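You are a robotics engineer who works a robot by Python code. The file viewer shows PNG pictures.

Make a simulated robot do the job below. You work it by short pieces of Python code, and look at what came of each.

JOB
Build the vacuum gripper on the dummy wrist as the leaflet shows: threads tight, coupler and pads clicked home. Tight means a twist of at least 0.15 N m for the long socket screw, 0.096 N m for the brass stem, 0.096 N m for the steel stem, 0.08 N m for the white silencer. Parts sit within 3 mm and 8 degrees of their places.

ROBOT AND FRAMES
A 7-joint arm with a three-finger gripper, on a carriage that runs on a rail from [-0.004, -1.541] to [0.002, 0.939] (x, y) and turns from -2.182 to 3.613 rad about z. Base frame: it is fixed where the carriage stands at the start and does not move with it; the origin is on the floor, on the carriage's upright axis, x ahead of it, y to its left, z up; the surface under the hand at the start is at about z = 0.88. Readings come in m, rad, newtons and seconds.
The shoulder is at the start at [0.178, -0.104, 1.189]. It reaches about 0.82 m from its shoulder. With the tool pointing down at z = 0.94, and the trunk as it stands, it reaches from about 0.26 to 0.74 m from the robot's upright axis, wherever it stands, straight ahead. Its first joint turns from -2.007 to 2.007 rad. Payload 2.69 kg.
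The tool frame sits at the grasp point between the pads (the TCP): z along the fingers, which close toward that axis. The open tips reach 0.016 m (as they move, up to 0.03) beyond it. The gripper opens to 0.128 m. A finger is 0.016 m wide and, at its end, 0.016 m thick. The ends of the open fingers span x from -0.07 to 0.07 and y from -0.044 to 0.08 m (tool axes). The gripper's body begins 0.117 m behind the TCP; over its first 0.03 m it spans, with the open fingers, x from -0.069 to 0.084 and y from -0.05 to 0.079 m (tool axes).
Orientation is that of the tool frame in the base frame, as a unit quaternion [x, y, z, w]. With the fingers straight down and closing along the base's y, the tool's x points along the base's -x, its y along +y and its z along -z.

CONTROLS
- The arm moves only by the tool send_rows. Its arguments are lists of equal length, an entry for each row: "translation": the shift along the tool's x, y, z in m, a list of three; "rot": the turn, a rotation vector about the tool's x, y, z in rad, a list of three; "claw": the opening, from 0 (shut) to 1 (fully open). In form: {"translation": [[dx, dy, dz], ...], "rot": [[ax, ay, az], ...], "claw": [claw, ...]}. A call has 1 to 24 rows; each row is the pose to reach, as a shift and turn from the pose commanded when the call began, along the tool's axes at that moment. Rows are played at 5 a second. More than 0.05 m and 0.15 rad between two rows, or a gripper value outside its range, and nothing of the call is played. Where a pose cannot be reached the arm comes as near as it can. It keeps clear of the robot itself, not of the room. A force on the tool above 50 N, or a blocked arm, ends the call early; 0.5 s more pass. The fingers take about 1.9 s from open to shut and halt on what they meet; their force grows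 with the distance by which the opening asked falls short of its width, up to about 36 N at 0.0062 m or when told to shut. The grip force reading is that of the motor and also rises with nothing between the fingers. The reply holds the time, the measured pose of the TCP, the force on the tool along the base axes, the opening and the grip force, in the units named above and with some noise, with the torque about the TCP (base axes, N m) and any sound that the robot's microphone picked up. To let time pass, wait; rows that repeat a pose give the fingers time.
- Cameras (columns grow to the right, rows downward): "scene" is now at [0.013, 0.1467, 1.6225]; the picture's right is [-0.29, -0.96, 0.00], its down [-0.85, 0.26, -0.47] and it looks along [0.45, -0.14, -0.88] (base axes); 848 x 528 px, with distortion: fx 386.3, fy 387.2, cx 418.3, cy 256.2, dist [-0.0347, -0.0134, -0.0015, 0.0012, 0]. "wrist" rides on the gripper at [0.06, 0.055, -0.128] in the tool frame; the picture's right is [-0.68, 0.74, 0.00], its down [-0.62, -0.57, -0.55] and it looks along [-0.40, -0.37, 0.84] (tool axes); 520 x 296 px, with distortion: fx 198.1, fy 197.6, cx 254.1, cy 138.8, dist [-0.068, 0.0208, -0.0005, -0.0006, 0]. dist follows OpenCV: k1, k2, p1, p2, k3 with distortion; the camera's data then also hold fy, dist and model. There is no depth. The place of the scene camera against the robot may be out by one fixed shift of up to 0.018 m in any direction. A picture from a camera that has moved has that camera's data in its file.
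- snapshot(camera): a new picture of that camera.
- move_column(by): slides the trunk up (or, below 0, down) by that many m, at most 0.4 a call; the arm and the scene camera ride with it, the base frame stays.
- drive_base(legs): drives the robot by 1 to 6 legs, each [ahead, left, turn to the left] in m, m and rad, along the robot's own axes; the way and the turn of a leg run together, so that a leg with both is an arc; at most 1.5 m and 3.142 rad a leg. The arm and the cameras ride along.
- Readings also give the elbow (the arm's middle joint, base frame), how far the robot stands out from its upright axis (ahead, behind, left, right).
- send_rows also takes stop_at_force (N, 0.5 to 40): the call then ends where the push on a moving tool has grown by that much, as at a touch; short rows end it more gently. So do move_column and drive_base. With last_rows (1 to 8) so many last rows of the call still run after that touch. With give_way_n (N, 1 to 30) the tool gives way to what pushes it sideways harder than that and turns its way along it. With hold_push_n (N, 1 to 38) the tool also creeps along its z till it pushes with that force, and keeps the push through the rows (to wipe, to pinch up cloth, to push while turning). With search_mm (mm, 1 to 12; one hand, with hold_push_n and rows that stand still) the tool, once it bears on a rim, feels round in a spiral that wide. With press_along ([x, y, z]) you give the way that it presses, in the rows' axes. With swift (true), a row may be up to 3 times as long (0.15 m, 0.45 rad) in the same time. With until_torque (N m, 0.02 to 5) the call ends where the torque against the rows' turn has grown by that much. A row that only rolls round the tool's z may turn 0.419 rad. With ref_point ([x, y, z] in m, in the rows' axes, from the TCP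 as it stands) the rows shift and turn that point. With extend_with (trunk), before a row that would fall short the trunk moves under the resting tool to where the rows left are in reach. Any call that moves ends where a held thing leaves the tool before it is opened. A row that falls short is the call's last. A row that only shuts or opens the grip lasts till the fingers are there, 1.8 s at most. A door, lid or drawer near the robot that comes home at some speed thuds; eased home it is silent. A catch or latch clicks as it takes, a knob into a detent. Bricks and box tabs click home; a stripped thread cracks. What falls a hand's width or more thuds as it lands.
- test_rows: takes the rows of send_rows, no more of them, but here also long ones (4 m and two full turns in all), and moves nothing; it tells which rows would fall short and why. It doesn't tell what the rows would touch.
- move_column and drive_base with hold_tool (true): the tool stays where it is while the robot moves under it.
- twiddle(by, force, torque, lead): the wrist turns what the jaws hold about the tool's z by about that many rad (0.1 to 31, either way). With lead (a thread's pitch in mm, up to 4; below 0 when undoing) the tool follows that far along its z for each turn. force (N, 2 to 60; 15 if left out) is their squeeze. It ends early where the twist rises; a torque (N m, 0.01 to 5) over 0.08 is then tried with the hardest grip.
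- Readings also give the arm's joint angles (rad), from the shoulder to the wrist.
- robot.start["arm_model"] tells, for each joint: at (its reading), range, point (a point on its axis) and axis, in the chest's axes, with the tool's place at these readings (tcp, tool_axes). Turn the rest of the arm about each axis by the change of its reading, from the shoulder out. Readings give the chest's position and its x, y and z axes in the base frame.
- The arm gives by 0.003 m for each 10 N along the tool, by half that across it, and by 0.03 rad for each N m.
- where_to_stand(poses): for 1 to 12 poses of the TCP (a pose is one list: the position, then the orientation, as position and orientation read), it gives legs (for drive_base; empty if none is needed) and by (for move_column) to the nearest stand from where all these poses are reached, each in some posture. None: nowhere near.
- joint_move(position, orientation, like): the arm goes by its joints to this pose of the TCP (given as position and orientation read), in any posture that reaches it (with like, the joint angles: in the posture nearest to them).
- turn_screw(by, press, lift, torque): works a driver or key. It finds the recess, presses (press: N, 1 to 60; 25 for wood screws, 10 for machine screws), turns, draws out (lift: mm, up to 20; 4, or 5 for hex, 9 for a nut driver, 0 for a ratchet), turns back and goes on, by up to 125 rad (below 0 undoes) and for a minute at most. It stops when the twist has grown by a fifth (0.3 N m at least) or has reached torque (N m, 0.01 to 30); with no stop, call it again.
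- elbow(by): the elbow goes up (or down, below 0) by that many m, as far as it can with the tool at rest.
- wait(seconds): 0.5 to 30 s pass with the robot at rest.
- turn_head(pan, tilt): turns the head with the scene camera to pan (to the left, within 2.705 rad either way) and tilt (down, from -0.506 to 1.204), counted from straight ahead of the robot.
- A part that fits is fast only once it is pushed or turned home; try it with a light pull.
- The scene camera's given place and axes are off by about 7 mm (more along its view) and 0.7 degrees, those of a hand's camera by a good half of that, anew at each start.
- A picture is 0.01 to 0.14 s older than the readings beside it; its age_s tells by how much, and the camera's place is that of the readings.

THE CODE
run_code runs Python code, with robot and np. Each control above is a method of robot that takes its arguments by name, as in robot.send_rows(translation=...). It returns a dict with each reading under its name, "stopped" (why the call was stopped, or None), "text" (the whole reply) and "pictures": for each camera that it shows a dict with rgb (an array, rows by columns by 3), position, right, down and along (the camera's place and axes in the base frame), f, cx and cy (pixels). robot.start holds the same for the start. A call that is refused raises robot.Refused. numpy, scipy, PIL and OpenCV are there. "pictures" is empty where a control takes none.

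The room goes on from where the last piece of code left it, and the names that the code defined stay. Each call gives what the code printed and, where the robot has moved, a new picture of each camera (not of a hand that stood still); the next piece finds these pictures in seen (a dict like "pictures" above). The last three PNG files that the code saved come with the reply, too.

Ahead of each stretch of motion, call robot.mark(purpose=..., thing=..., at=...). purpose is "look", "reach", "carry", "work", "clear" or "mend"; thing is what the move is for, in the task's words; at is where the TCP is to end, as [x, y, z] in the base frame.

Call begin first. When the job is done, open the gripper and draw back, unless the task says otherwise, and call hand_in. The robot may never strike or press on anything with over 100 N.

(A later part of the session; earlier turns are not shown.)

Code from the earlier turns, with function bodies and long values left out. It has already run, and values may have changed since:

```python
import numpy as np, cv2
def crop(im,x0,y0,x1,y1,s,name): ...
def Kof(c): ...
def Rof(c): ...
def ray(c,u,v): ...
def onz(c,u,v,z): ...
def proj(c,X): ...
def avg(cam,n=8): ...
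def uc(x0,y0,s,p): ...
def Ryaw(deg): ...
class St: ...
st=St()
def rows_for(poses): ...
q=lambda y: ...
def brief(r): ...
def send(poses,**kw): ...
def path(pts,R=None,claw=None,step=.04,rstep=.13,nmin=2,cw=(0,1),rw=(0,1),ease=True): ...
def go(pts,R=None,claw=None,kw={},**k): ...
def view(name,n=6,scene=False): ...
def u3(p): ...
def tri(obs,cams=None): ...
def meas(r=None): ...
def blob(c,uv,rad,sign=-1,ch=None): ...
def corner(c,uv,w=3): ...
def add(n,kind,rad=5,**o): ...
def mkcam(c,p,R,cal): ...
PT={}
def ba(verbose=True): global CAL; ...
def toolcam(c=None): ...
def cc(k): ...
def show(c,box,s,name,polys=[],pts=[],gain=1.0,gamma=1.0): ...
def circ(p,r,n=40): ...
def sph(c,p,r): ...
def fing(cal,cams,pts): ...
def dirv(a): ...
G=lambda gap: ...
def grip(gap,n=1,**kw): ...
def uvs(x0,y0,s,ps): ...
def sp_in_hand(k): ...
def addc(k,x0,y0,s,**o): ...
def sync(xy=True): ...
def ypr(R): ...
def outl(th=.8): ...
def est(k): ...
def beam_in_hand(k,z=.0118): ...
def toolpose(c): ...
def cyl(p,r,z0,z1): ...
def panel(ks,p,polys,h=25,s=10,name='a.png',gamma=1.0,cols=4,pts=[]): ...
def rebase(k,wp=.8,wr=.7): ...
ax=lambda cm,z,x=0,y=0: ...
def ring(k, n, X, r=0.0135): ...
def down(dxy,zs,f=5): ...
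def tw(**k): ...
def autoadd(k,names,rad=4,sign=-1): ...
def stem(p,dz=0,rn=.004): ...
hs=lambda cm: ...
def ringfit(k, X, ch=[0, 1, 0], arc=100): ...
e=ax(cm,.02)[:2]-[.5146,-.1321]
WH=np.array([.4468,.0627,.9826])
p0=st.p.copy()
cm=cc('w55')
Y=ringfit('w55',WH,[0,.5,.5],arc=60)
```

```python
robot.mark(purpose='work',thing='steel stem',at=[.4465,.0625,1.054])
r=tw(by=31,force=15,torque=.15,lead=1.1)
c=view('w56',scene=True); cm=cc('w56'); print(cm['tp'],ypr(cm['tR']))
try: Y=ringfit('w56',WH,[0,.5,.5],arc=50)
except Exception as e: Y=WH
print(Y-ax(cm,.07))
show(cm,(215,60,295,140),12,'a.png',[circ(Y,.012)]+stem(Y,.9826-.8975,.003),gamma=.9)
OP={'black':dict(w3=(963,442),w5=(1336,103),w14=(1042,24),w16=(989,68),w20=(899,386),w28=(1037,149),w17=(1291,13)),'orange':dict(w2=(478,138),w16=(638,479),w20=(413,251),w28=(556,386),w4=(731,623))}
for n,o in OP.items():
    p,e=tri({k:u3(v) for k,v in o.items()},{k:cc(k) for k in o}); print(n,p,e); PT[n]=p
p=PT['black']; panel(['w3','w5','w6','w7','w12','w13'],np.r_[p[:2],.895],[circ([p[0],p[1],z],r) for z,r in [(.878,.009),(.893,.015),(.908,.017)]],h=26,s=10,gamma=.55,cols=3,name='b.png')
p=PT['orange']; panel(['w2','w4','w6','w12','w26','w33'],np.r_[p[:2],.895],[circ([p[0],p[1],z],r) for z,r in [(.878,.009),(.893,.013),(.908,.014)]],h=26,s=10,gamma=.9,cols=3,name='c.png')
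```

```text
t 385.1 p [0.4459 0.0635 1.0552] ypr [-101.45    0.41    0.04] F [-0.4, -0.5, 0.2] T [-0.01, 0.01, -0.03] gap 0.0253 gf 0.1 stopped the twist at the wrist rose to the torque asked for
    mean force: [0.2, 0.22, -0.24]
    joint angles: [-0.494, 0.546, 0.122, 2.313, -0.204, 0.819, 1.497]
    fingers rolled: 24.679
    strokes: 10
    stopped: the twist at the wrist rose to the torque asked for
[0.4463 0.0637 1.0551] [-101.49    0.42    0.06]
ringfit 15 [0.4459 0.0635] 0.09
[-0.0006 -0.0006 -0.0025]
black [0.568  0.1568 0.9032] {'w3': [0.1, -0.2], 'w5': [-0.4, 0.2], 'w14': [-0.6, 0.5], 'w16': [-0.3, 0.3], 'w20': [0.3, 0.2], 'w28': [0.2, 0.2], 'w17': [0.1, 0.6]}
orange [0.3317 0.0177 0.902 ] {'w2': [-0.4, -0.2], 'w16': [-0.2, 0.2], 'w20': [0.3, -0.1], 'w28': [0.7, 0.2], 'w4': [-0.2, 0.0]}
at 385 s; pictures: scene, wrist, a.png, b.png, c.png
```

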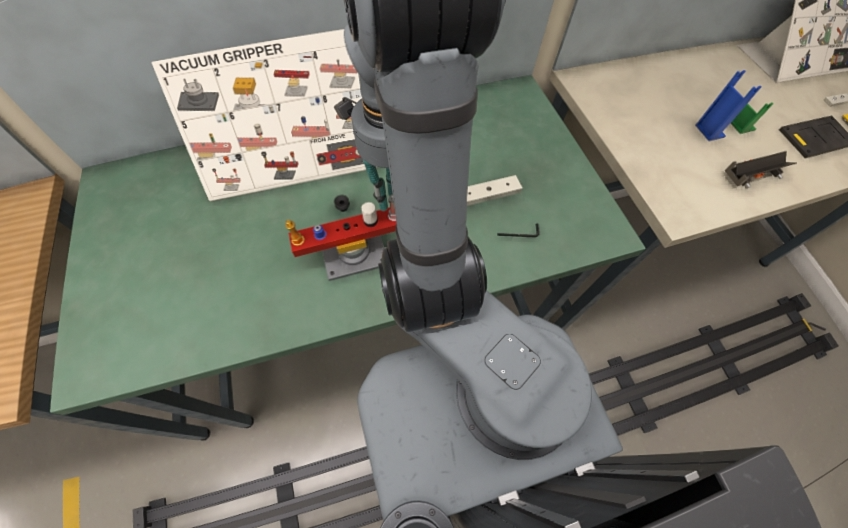

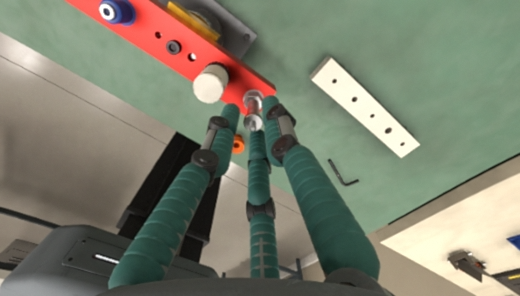

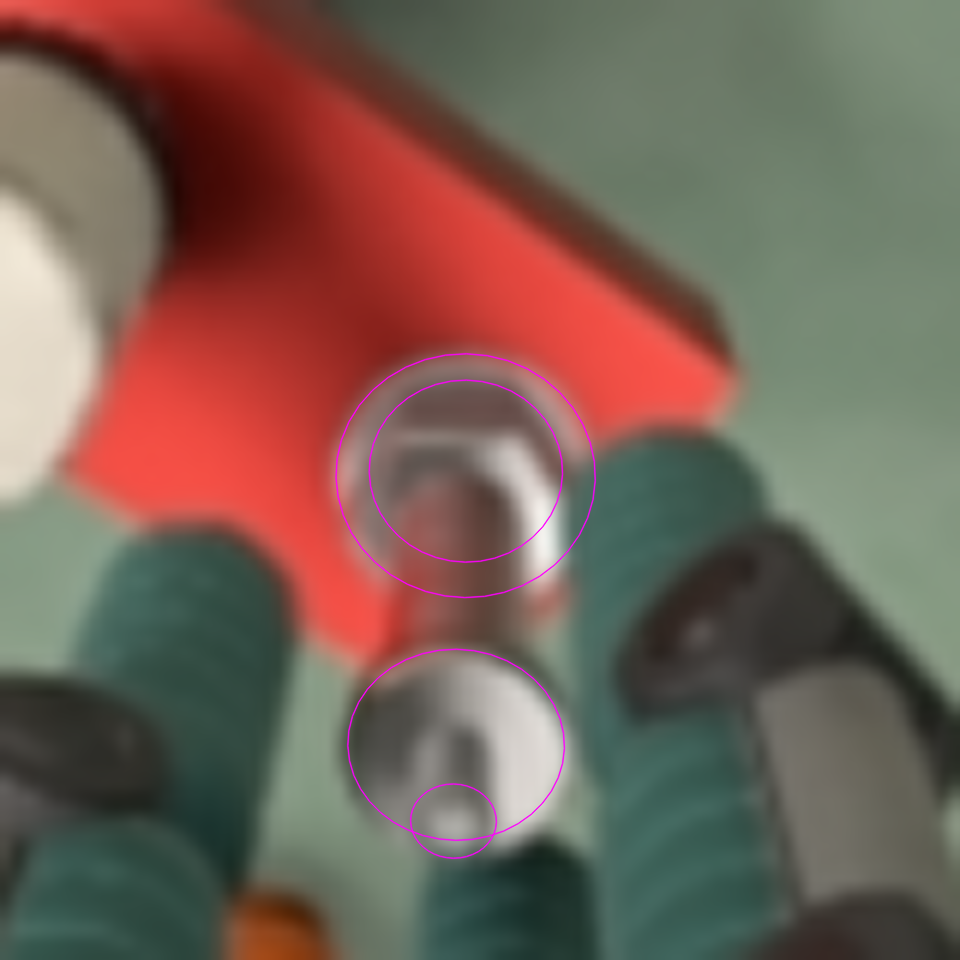

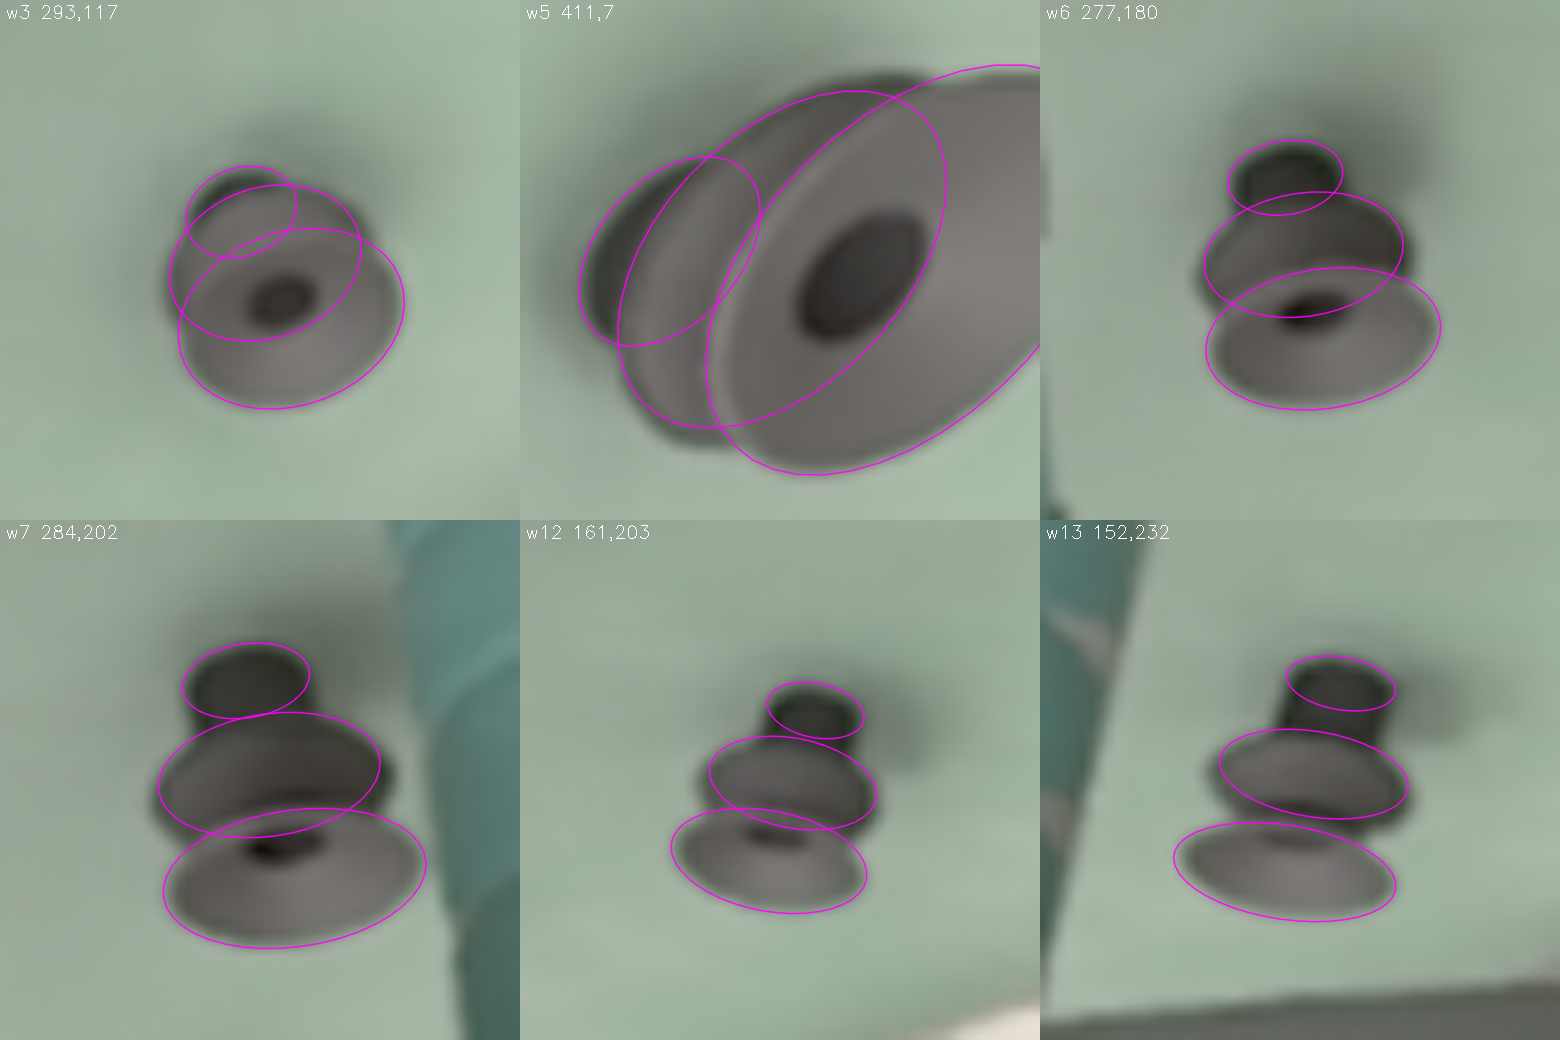

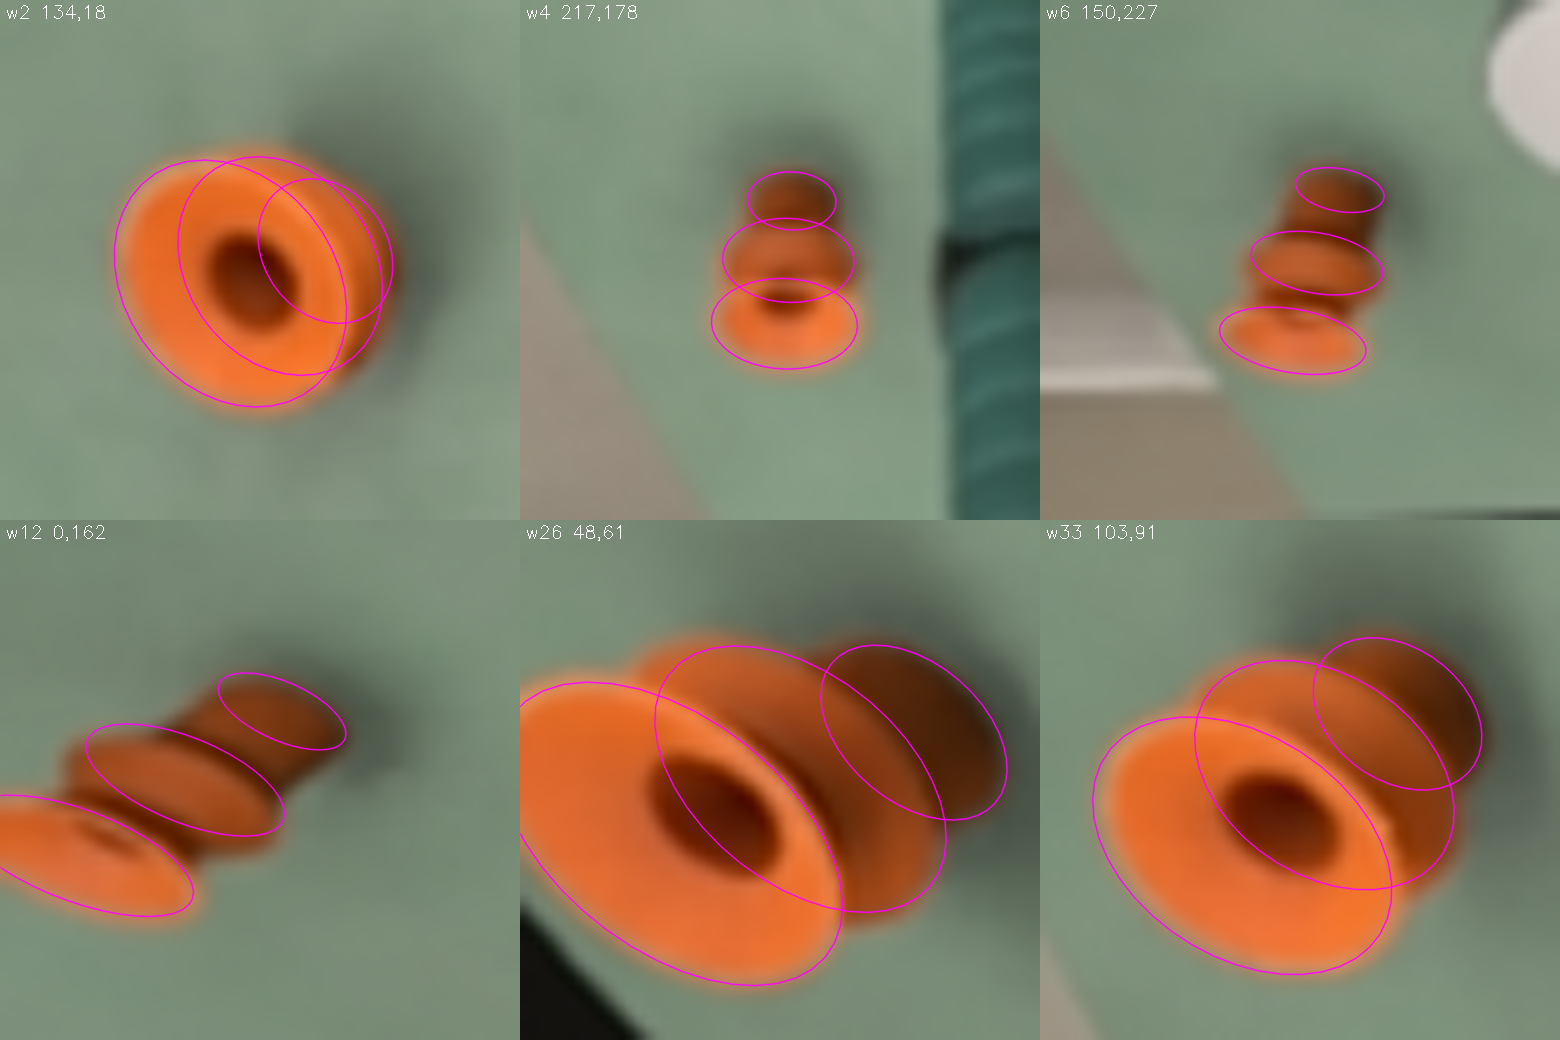

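```python
OR=np.array([.3317,.0177,.908]); BK=np.array([.5680,.1568,.908])
rebase('w56',1,1)
for y in [-45,-70]:
    print(robot.test_rows(**rows_for([([.446,.063,1.09],Ryaw(-100),.3),([.39,.04,1.07],Ryaw((y-100)/2),.3),([OR[0],OR[1],.97],Ryaw(y),.3),([OR[0],OR[1],.915],Ryaw(y),.3),([OR[0],OR[1],.97],Ryaw(y),.3),([.446,.063,1.1],Ryaw(y),.3)]))['text'])
```

```text
rebased [0.4461 0.0636 1.0552] [-101.47    0.42    0.05]
every row is in reach
every row is in reach
at 385 s; pictures: scene, wrist
```

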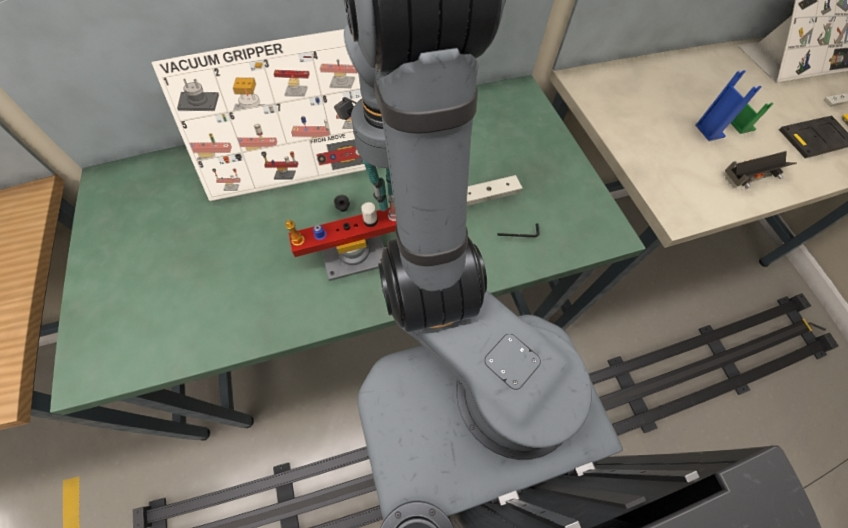

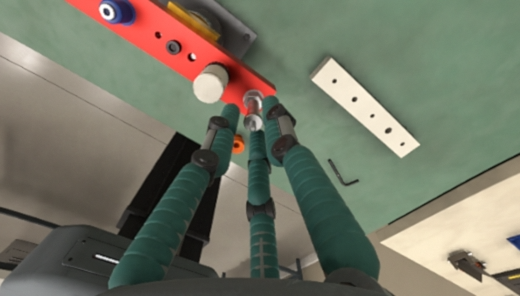

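```python
robot.mark(purpose='reach',thing='orange pad',at=[.3317,.0177,.915])
go([[.446,.0635,1.078],[.43,.056,1.092],[.37,.03,1.06],[.337,.019,1.0],[OR[0],OR[1],.955]],-50,claw=G(.044),rw=(.1,.8),cw=(.15,.8),step=.03)
c=view('w57'); cm=cc('w57'); print(cm['tp'],ypr(cm['tR']),st.r['chest position'])
show(cm,(205,50,305,150),8,'a.png',[circ(OR,.014),circ(OR-[0,0,.006],.006)],gamma=1)
crop(c['rgb'],0,0,520,296,3,'b.png')
```

```text
t 388.0 p [0.3321 0.0176 0.9547] ypr [-50.05   0.3    0.11] F [-0.7, 0.1, -0.1] T [0.0, 0.01, -0.02] gap 0.0419 gf 0.1 stopped None
    joint angles: [-1.0, 1.553, 0.412, 2.56, -0.042, 0.201, 0.262]
    joints allow a turn about the tool's z of: [2.793, -3.316]
[0.3318 0.0172 0.9543] [-50.11   0.34   0.13] [0.0004, 0.0004, 1.2093]
at 388 s; pictures: scene, wrist, a.png, b.png
```

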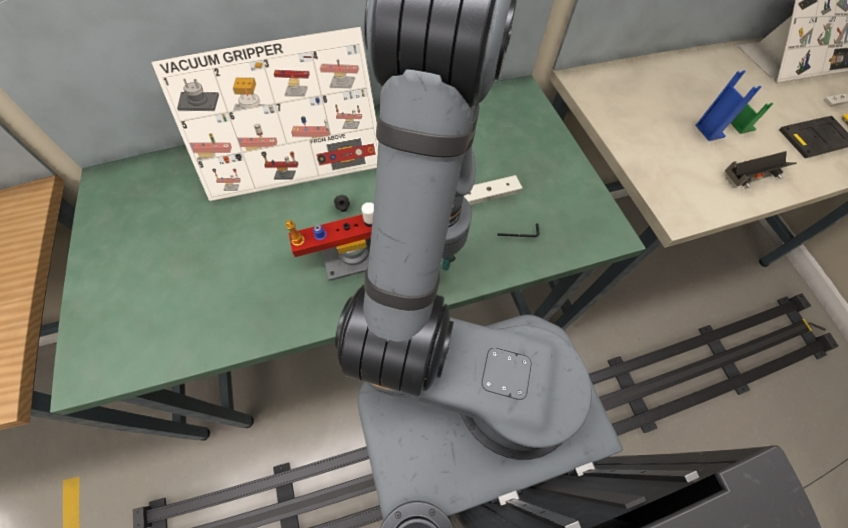

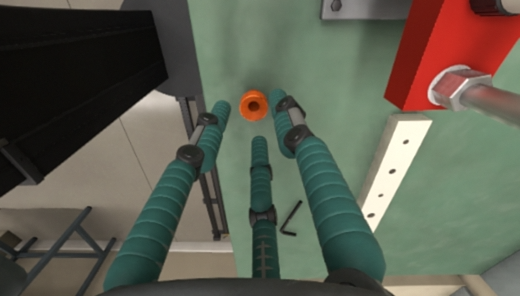

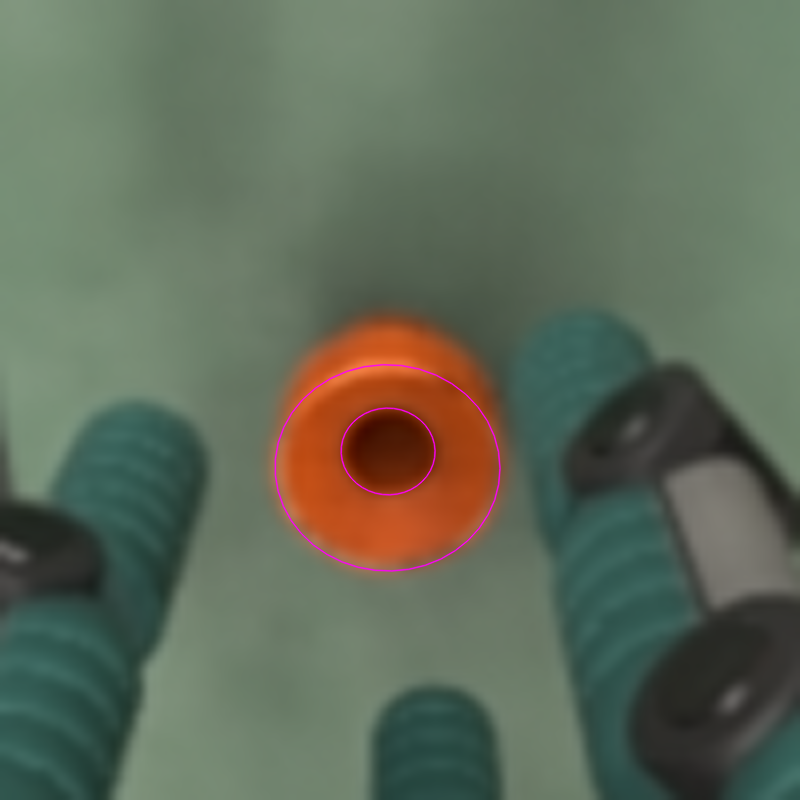

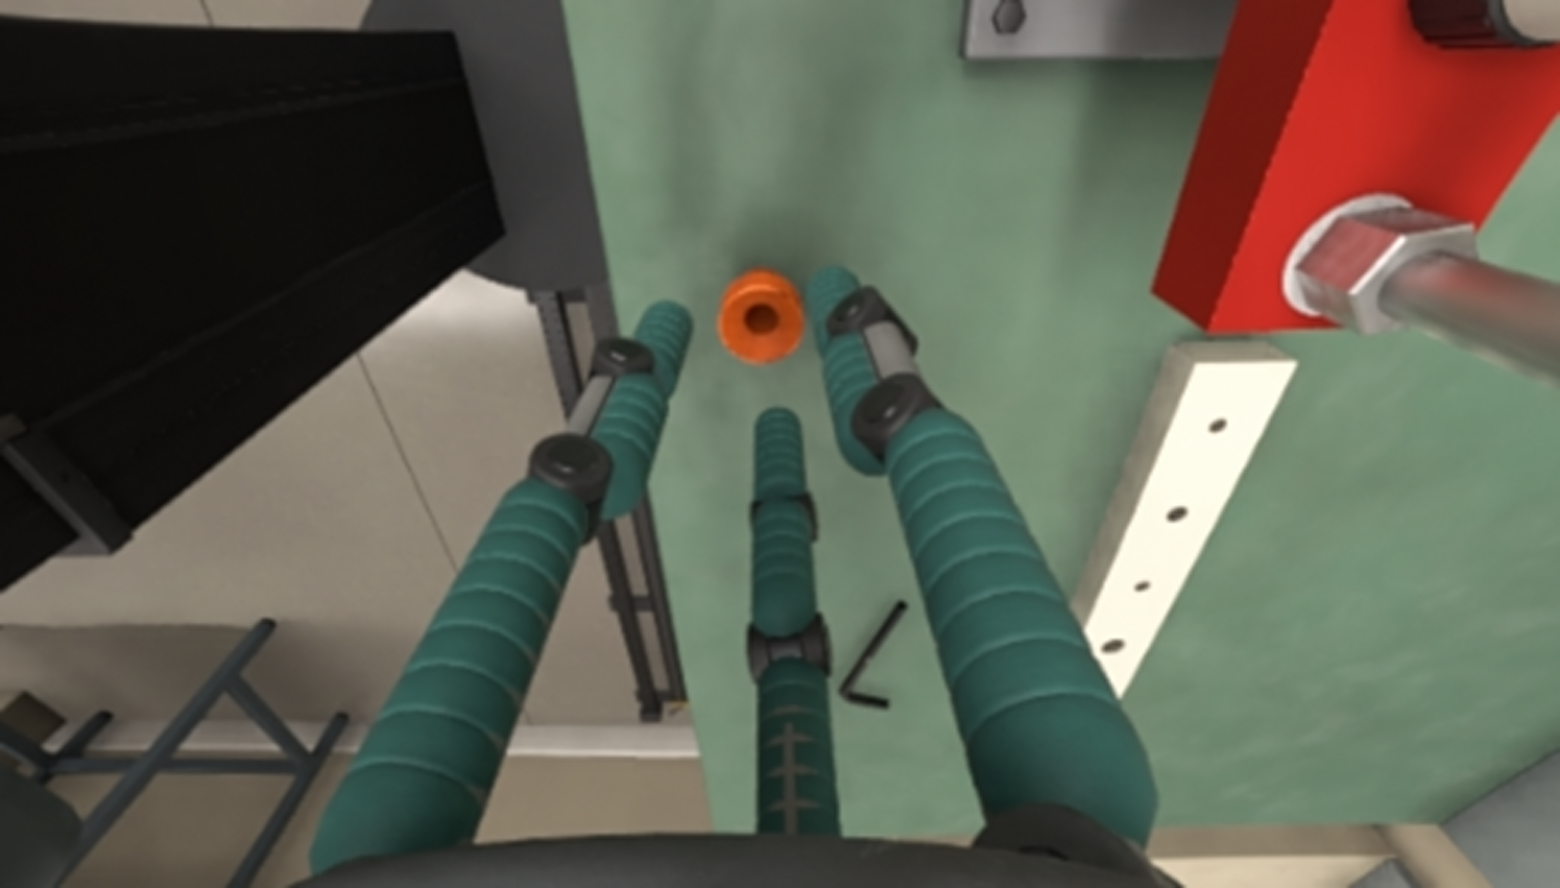

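```python
rebase('w57',.5,.7)
ps=path([.3319,.0177,.916],-50,step=.014); print(robot.test_rows(**rows_for(ps))['text'])
send(ps)
c=view('w58'); cm=cc('w58'); print(cm['tp'],ypr(cm['tR']))
X=onz(cm,*blob(c,tuple(proj(cm,OR-[0,0,.006])[0]),10,-1,[1,0,0]),.902); e=X-ax(cm,.014); print(X,e)
if np.linalg.norm(e[:2])<.002:
    grip(.021); c=view('w59'); cm=cc('w59'); print(cm['tp'],ypr(cm['tR']))
z=cm['tp'][2]
show(toolcam(c),(205,60,305,160),10,'a.png',[circ([0,0,z-.908],.014),circ([0,0,z-.902],.006),circ([0,0,z-.894],.0135)],gamma=.9)
```

```text
rebased [0.3318 0.0176 0.9548] [-50.06   0.23   0.08]
every row is in reach
t 389.3 p [0.3311 0.018  0.9171] ypr [-50.05  -0.46   0.09] F [-0.5, 0.5, 0.2] T [-0.01, -0.03, 0.0] gap 0.0419 gf 0.1 stopped None
    joint angles: [-1.033, 1.585, 0.581, 2.56, 0.016, -0.009, 0.312]
    joints allow a turn about the tool's z of: [5.411, -6.109]
[0.3309 0.0177 0.9173] [-50.12  -0.41   0.09]
[0.332 0.018 0.902] [ 0.001   0.0003 -0.0013]
t 390.4 p [0.3311 0.0181 0.917 ] ypr [-50.05  -0.46   0.09] F [0.6, 0.5, 0.1] T [0.01, 0.02, 0.0] gap 0.0272 gf 29.9 stopped None
    mean force: [-0.05, -0.24, 0.2]
    joint angles: [-1.033, 1.585, 0.581, 2.56, 0.014, -0.009, 0.312]
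    joints allow a turn about the tool's z of: [5.411, -6.109]
[0.3309 0.0178 0.9172] [-50.11  -0.4    0.09]
at 390 s; pictures: scene, wrist, a.png
```

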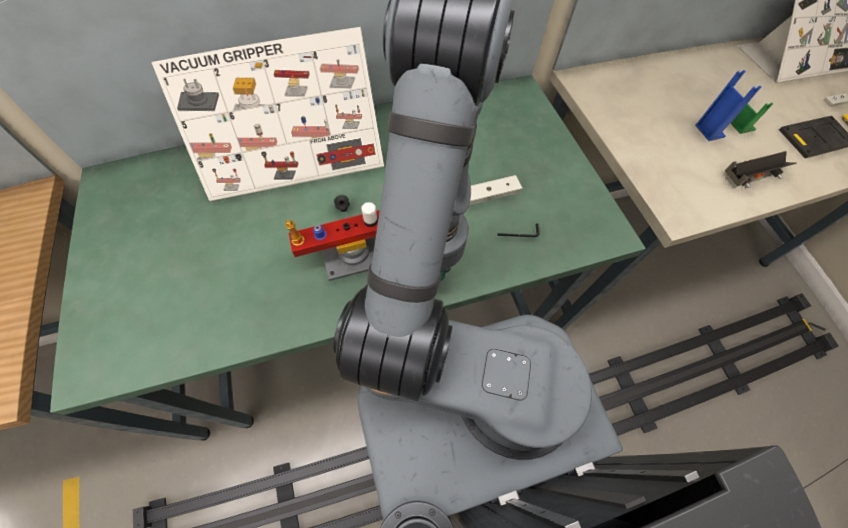

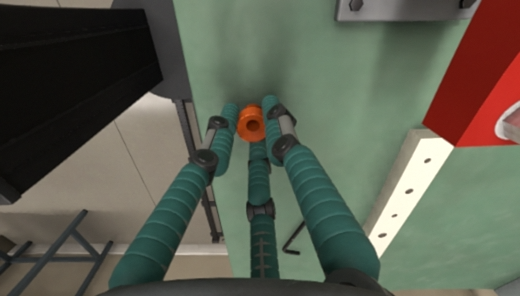

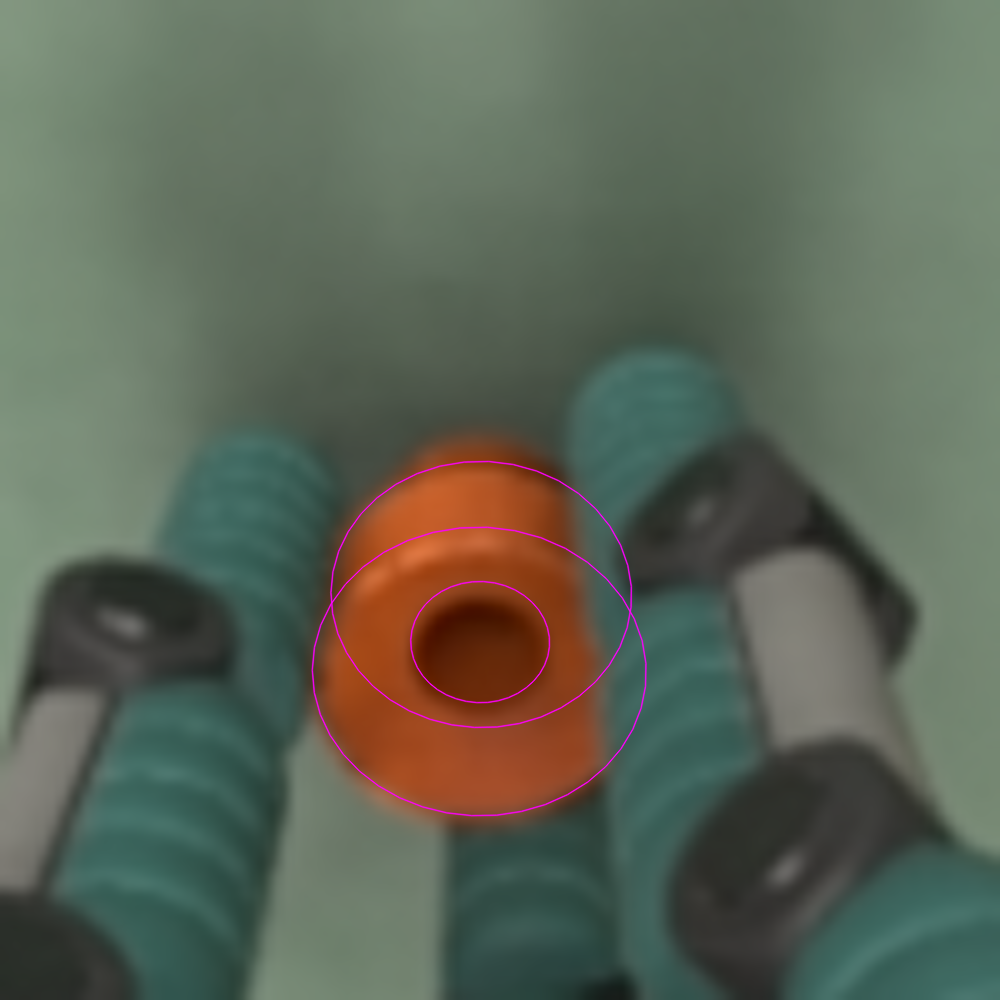

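```python
WH=np.array([.4464,.0629,.9826])
robot.mark(purpose='carry',thing='orange pad',at=[.4464,.0629,1.074])
p0=st.p.copy()
r=go([p0+[0,0,.03],[.34,.02,1.02],[.385,.038,1.095],[.435,.059,1.108],[WH[0],WH[1],1.094]],-50,step=.03)
c=view('w60'); cm=cc('w60'); print(cm['tp'],ypr(cm['tR']),st.r['chest position'])
Y=ringfit('w60',WH,[0,.5,.5],arc=60); print(Y-ax(cm,.04))
show(cm,(205,50,305,150),10,'a.png',[circ(Y,.012)]+stem(Y,.9826-.8975,.003)+[circ(ax(cm,.039),.009)],gamma=.9)
```

```text
t 393.5 p [0.444  0.0634 1.0972] ypr [-50.05  -0.46   0.09] F [-0.4, 0.0, 0.0] T [0.03, -0.03, 0.0] gap 0.0272 gf 30.3 stopped None
    joint angles: [-1.087, 1.325, 0.255, 1.915, -0.311, 1.134, 0.33]
    joints allow a turn about the tool's z of: [2.618, -3.491]
[0.4442 0.0627 1.0963] [-50.08  -0.43   0.09] [0.0002, 0.0004, 1.2088]
ringfit 31 [0.4461 0.0624] 0.12
[ 0.0017 -0.0002 -0.0737]
at 393 s; pictures: scene, wrist, a.png
```

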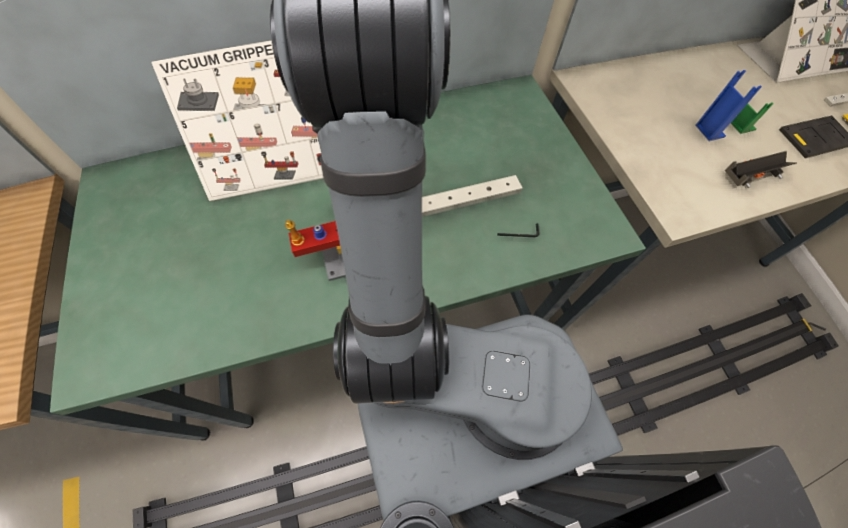

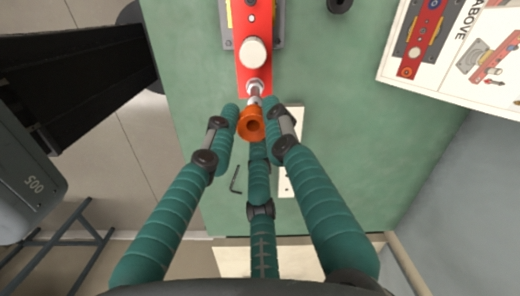

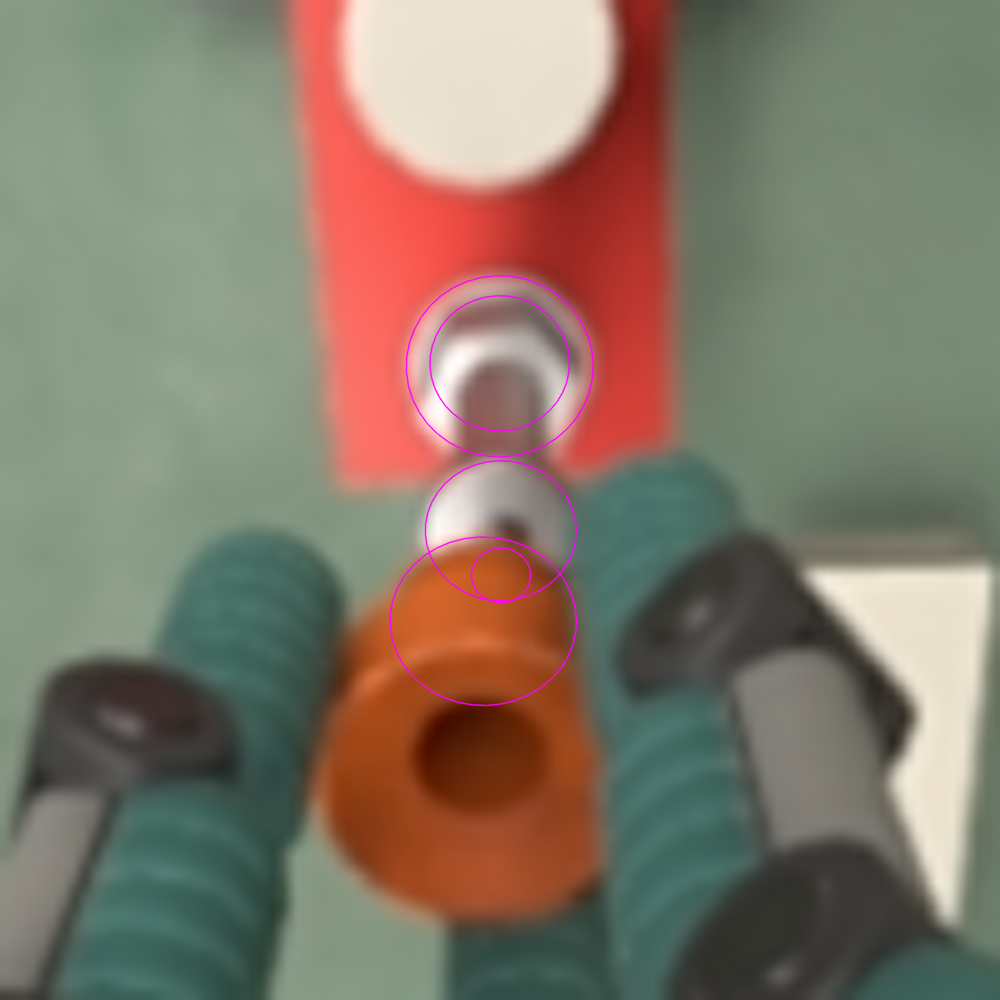

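```python
st.p[2]=1.0955
r=down([.0013,-.0002],[1.093,1.090,1.088,1.087],4)
c=view('w61'); cm=cc('w61'); print(cm['tp'],ypr(cm['tR']))
Y=ringfit('w61',WH,[0,.5,.5],arc=60); print(Y-ax(cm,.04))
show(cm,(215,65,295,145),12,'a.png',[circ(Y,.012)]+stem(Y,.9826-.8975,.003)+[circ(ax(cm,.039),.009)],gamma=.9)
```

```text
t 394.6 p [0.4471 0.0642 1.0884] ypr [-50.05  -0.46   0.09] F [0.2, -1.1, -0.2] T [0.01, 0.0, -0.01] gap 0.0272 gf 30.2 stopped None
    joint angles: [-1.091, 1.326, 0.274, 1.923, -0.3, 1.1, 0.344]
    joints allow a turn about the tool's z of: [2.618, -3.491]
[0.4463 0.064  1.0885] [-50.08  -0.42   0.14]
ringfit 29 [0.4465 0.0632] 0.06
[-0.0001 -0.0007 -0.0659]
at 395 s; pictures: scene, wrist, a.png
```

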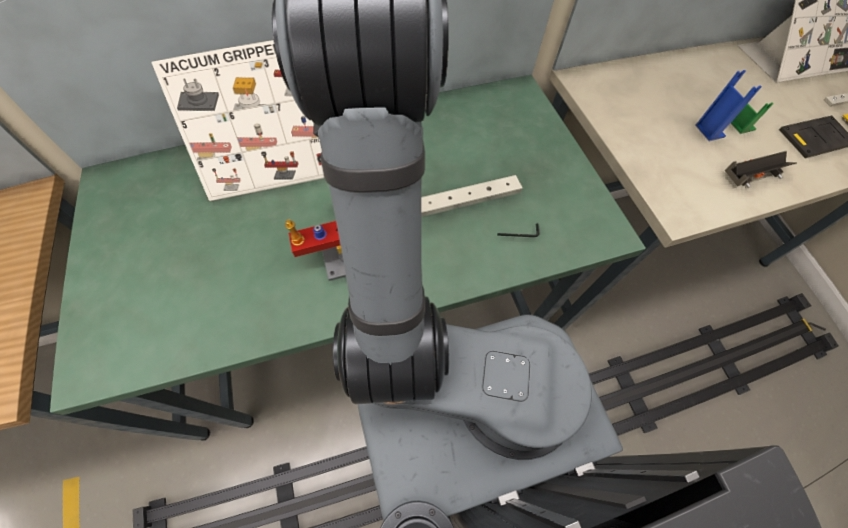

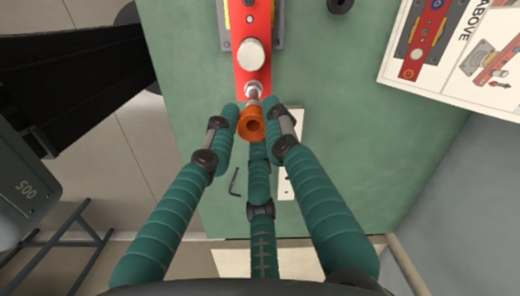

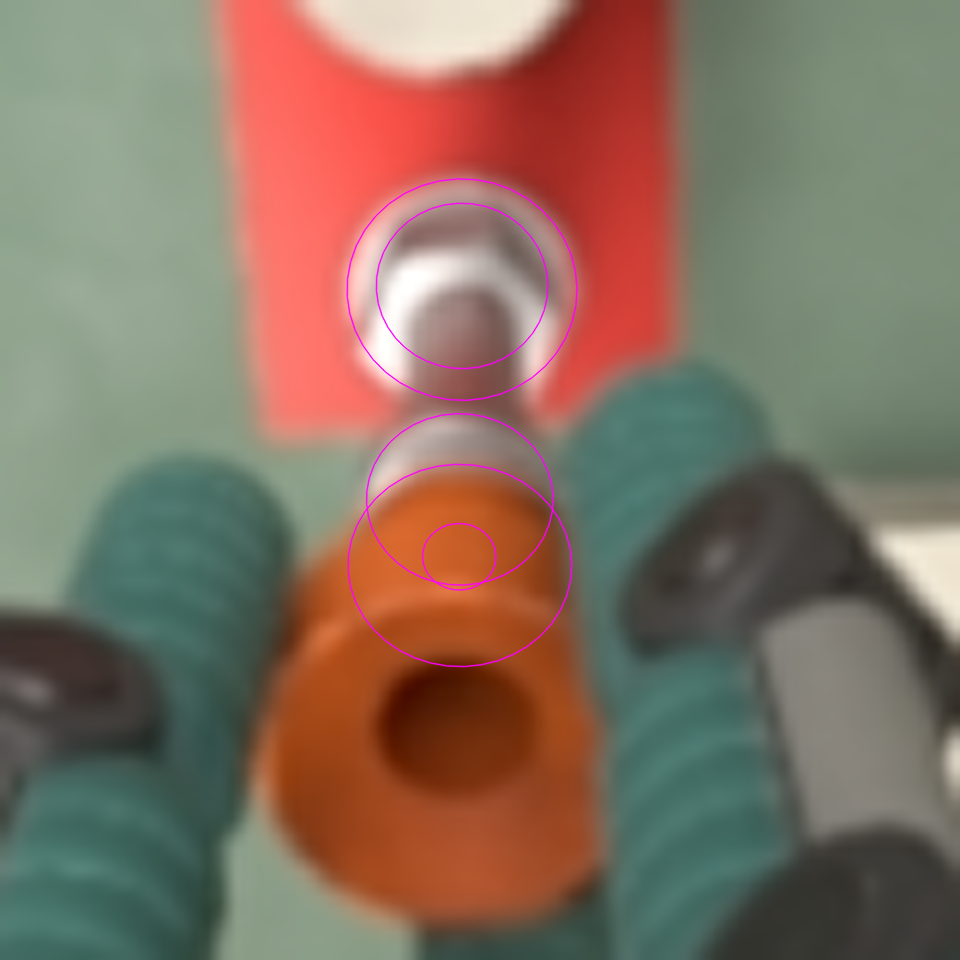

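```python
robot.mark(purpose='work',thing='orange pad',at=[.4464,.0632,1.074])
st.p[2]=1.088
r=down([-.0001,-.0003],[1.086,1.0845,1.083,1.081,1.079,1.077,1.0755,1.074,1.0725,1.071],6)
c=view('w62'); cm=cc('w62'); print(cm['tp'],ypr(cm['tR']))
Y=ringfit('w62',WH,[0,.5,.5],arc=60); print(Y-ax(cm,.04))
show(cm,(215,65,295,145),12,'a.png',[circ(Y,.012)]+stem(Y,.9826-.8975,.003)+[circ(ax(cm,.039),.009)],gamma=.9)
```

```text
t 396.8 p [0.4467 0.0635 1.0748] ypr [-50.16  -0.46  -0.17] F [0.8, 0.9, 0.6] T [-0.09, 0.07, 0.01] gap 0.0272 gf 30.6 stopped stopped in row 9: the force on the tool changed by as much as was asked; the commanded pose now lies on the row's line, as far along as the tool got
    joint angles: [-1.1, 1.333, 0.298, 1.943, -0.288, 1.047, 0.363]
    joints allow a turn about the tool's z of: [2.618, -3.491]
    heard: snap
    stopped in row 9: the force on the tool changed by as much as was asked; the commanded pose now lies on the row's line, as far along as the tool got
[0.4467 0.0631 1.0754] [-50.12  -0.45  -0.12]
ringfit 30 [0.4468 0.063 ] 0.12
[-0.0001  0.0001 -0.0528]
at 397 s; pictures: scene, wrist, a.png
```

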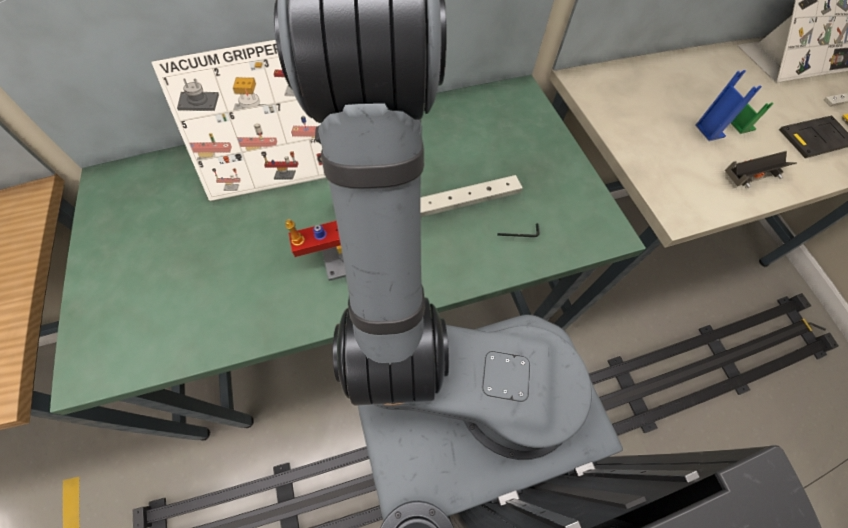

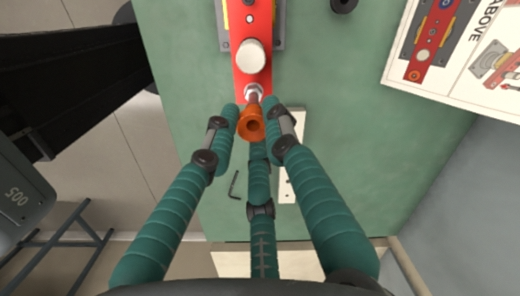

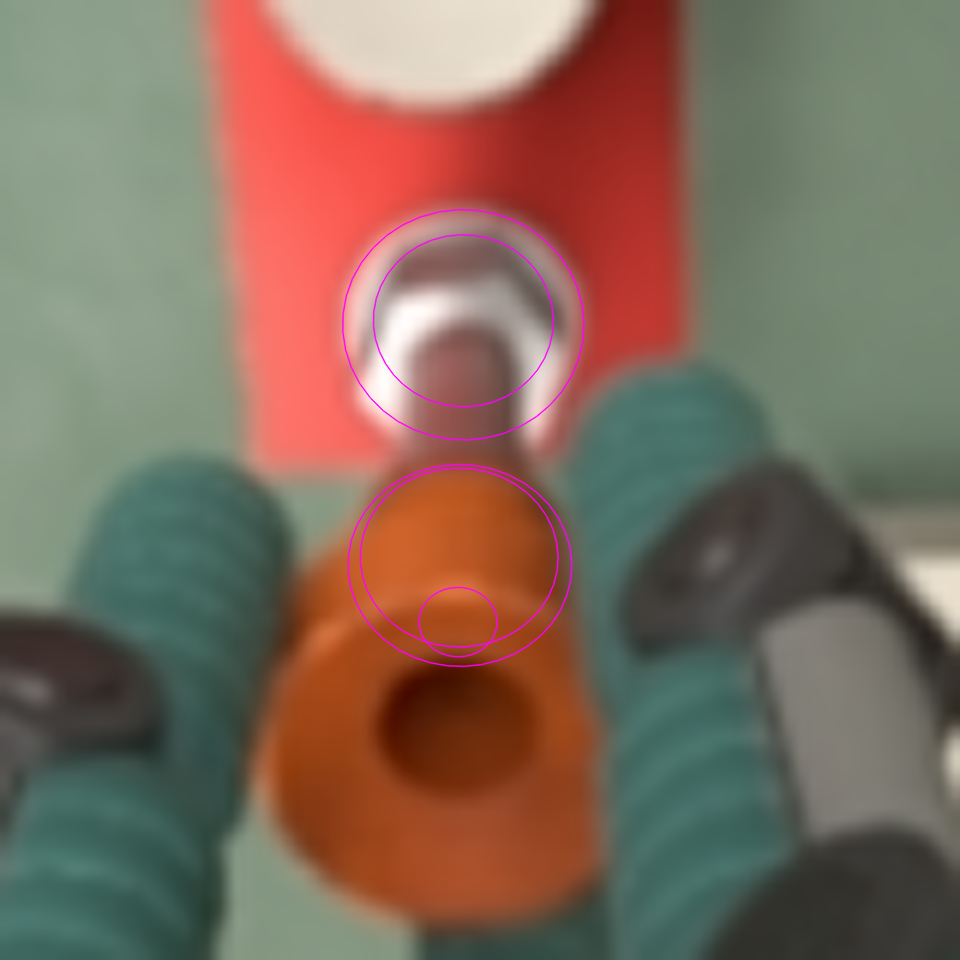

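```python
z0=st.p[2]
r=down([0,0],[z0+d for d in [.0005,.001,.0015,.002,.0025,.003,.0035]],3.0)
if r['stopped'] and r['position'][2]-z0<.0012 and 'heard' not in r['text']:
    robot.mark(purpose='clear',thing='orange pad',at=[.4466,.0633,1.11])
    grip(.042); c=view('w63'); rebase('w63',.7,.5)
    robot.mark(purpose='reach',thing='black pad',at=[.568,.1568,.916])
    go([[.4466,.0633,1.10],[.465,.075,1.116],[.53,.125,1.075],[.563,.153,1.0],[BK[0],BK[1],.955]],-50,claw=G(.050),step=.032)
    c=view('w64'); cm=cc('w64'); print(cm['tp'],ypr(cm['tR']))
    show(cm,(205,50,305,150),8,'a.png',[circ(BK,.017),circ(BK-[0,0,.005],.006)],gamma=.6)
    crop(c['rgb'],0,0,520,296,3,'b.png')
```

```text
t 398.0 p [0.4468 0.0635 1.0748] ypr [-50.16  -0.46  -0.17] F [0.2, -0.4, 0.0] T [-0.1, 0.09, 0.01] gap 0.0272 gf 29.9 stopped stopped in row 3: the force on the tool changed by as much as was asked; the commanded pose now lies on the row's line, as far along as the tool got
    joint angles: [-1.098, 1.333, 0.298, 1.943, -0.288, 1.049, 0.363]
    joints allow a turn about the tool's z of: [2.618, -3.491]
    stopped in row 3: the force on the tool changed by as much as was asked; the commanded pose now lies on the row's line, as far along as the tool got
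t 398.8 p [0.4466 0.0632 1.0748] ypr [-50.16  -0.46  -0.17] F [0.2, 0.3, 0.3] T [0.01, -0.04, 0.0] gap 0.0416 gf 0.1 stopped None
    mean force: [0.06, 0.15, 0.08]
    joint angles: [-1.098, 1.333, 0.298, 1.943, -0.288, 1.047, 0.363]
    joints allow a turn about the tool's z of: [2.618, -3.491]
rebased [0.4469 0.0628 1.075 ] [-50.07  -0.22  -0.07]
t 401.7 p [0.5673 0.1575 0.9548] ypr [-50.16  -0.06   0.15] F [0.3, -0.9, 1.3] T [0.01, -0.02, 0.01] gap 0.0482 gf 0.0 stopped None
    joint angles: [-1.037, 0.986, 0.84, 1.51, -0.243, 0.918, 0.682]
    joints allow a turn about the tool's z of: [2.443, -3.84]
[0.5675 0.1572 0.9545] [-50.19  -0.09   0.2 ]
at 402 s; pictures: scene, wrist, a.png, b.png
```

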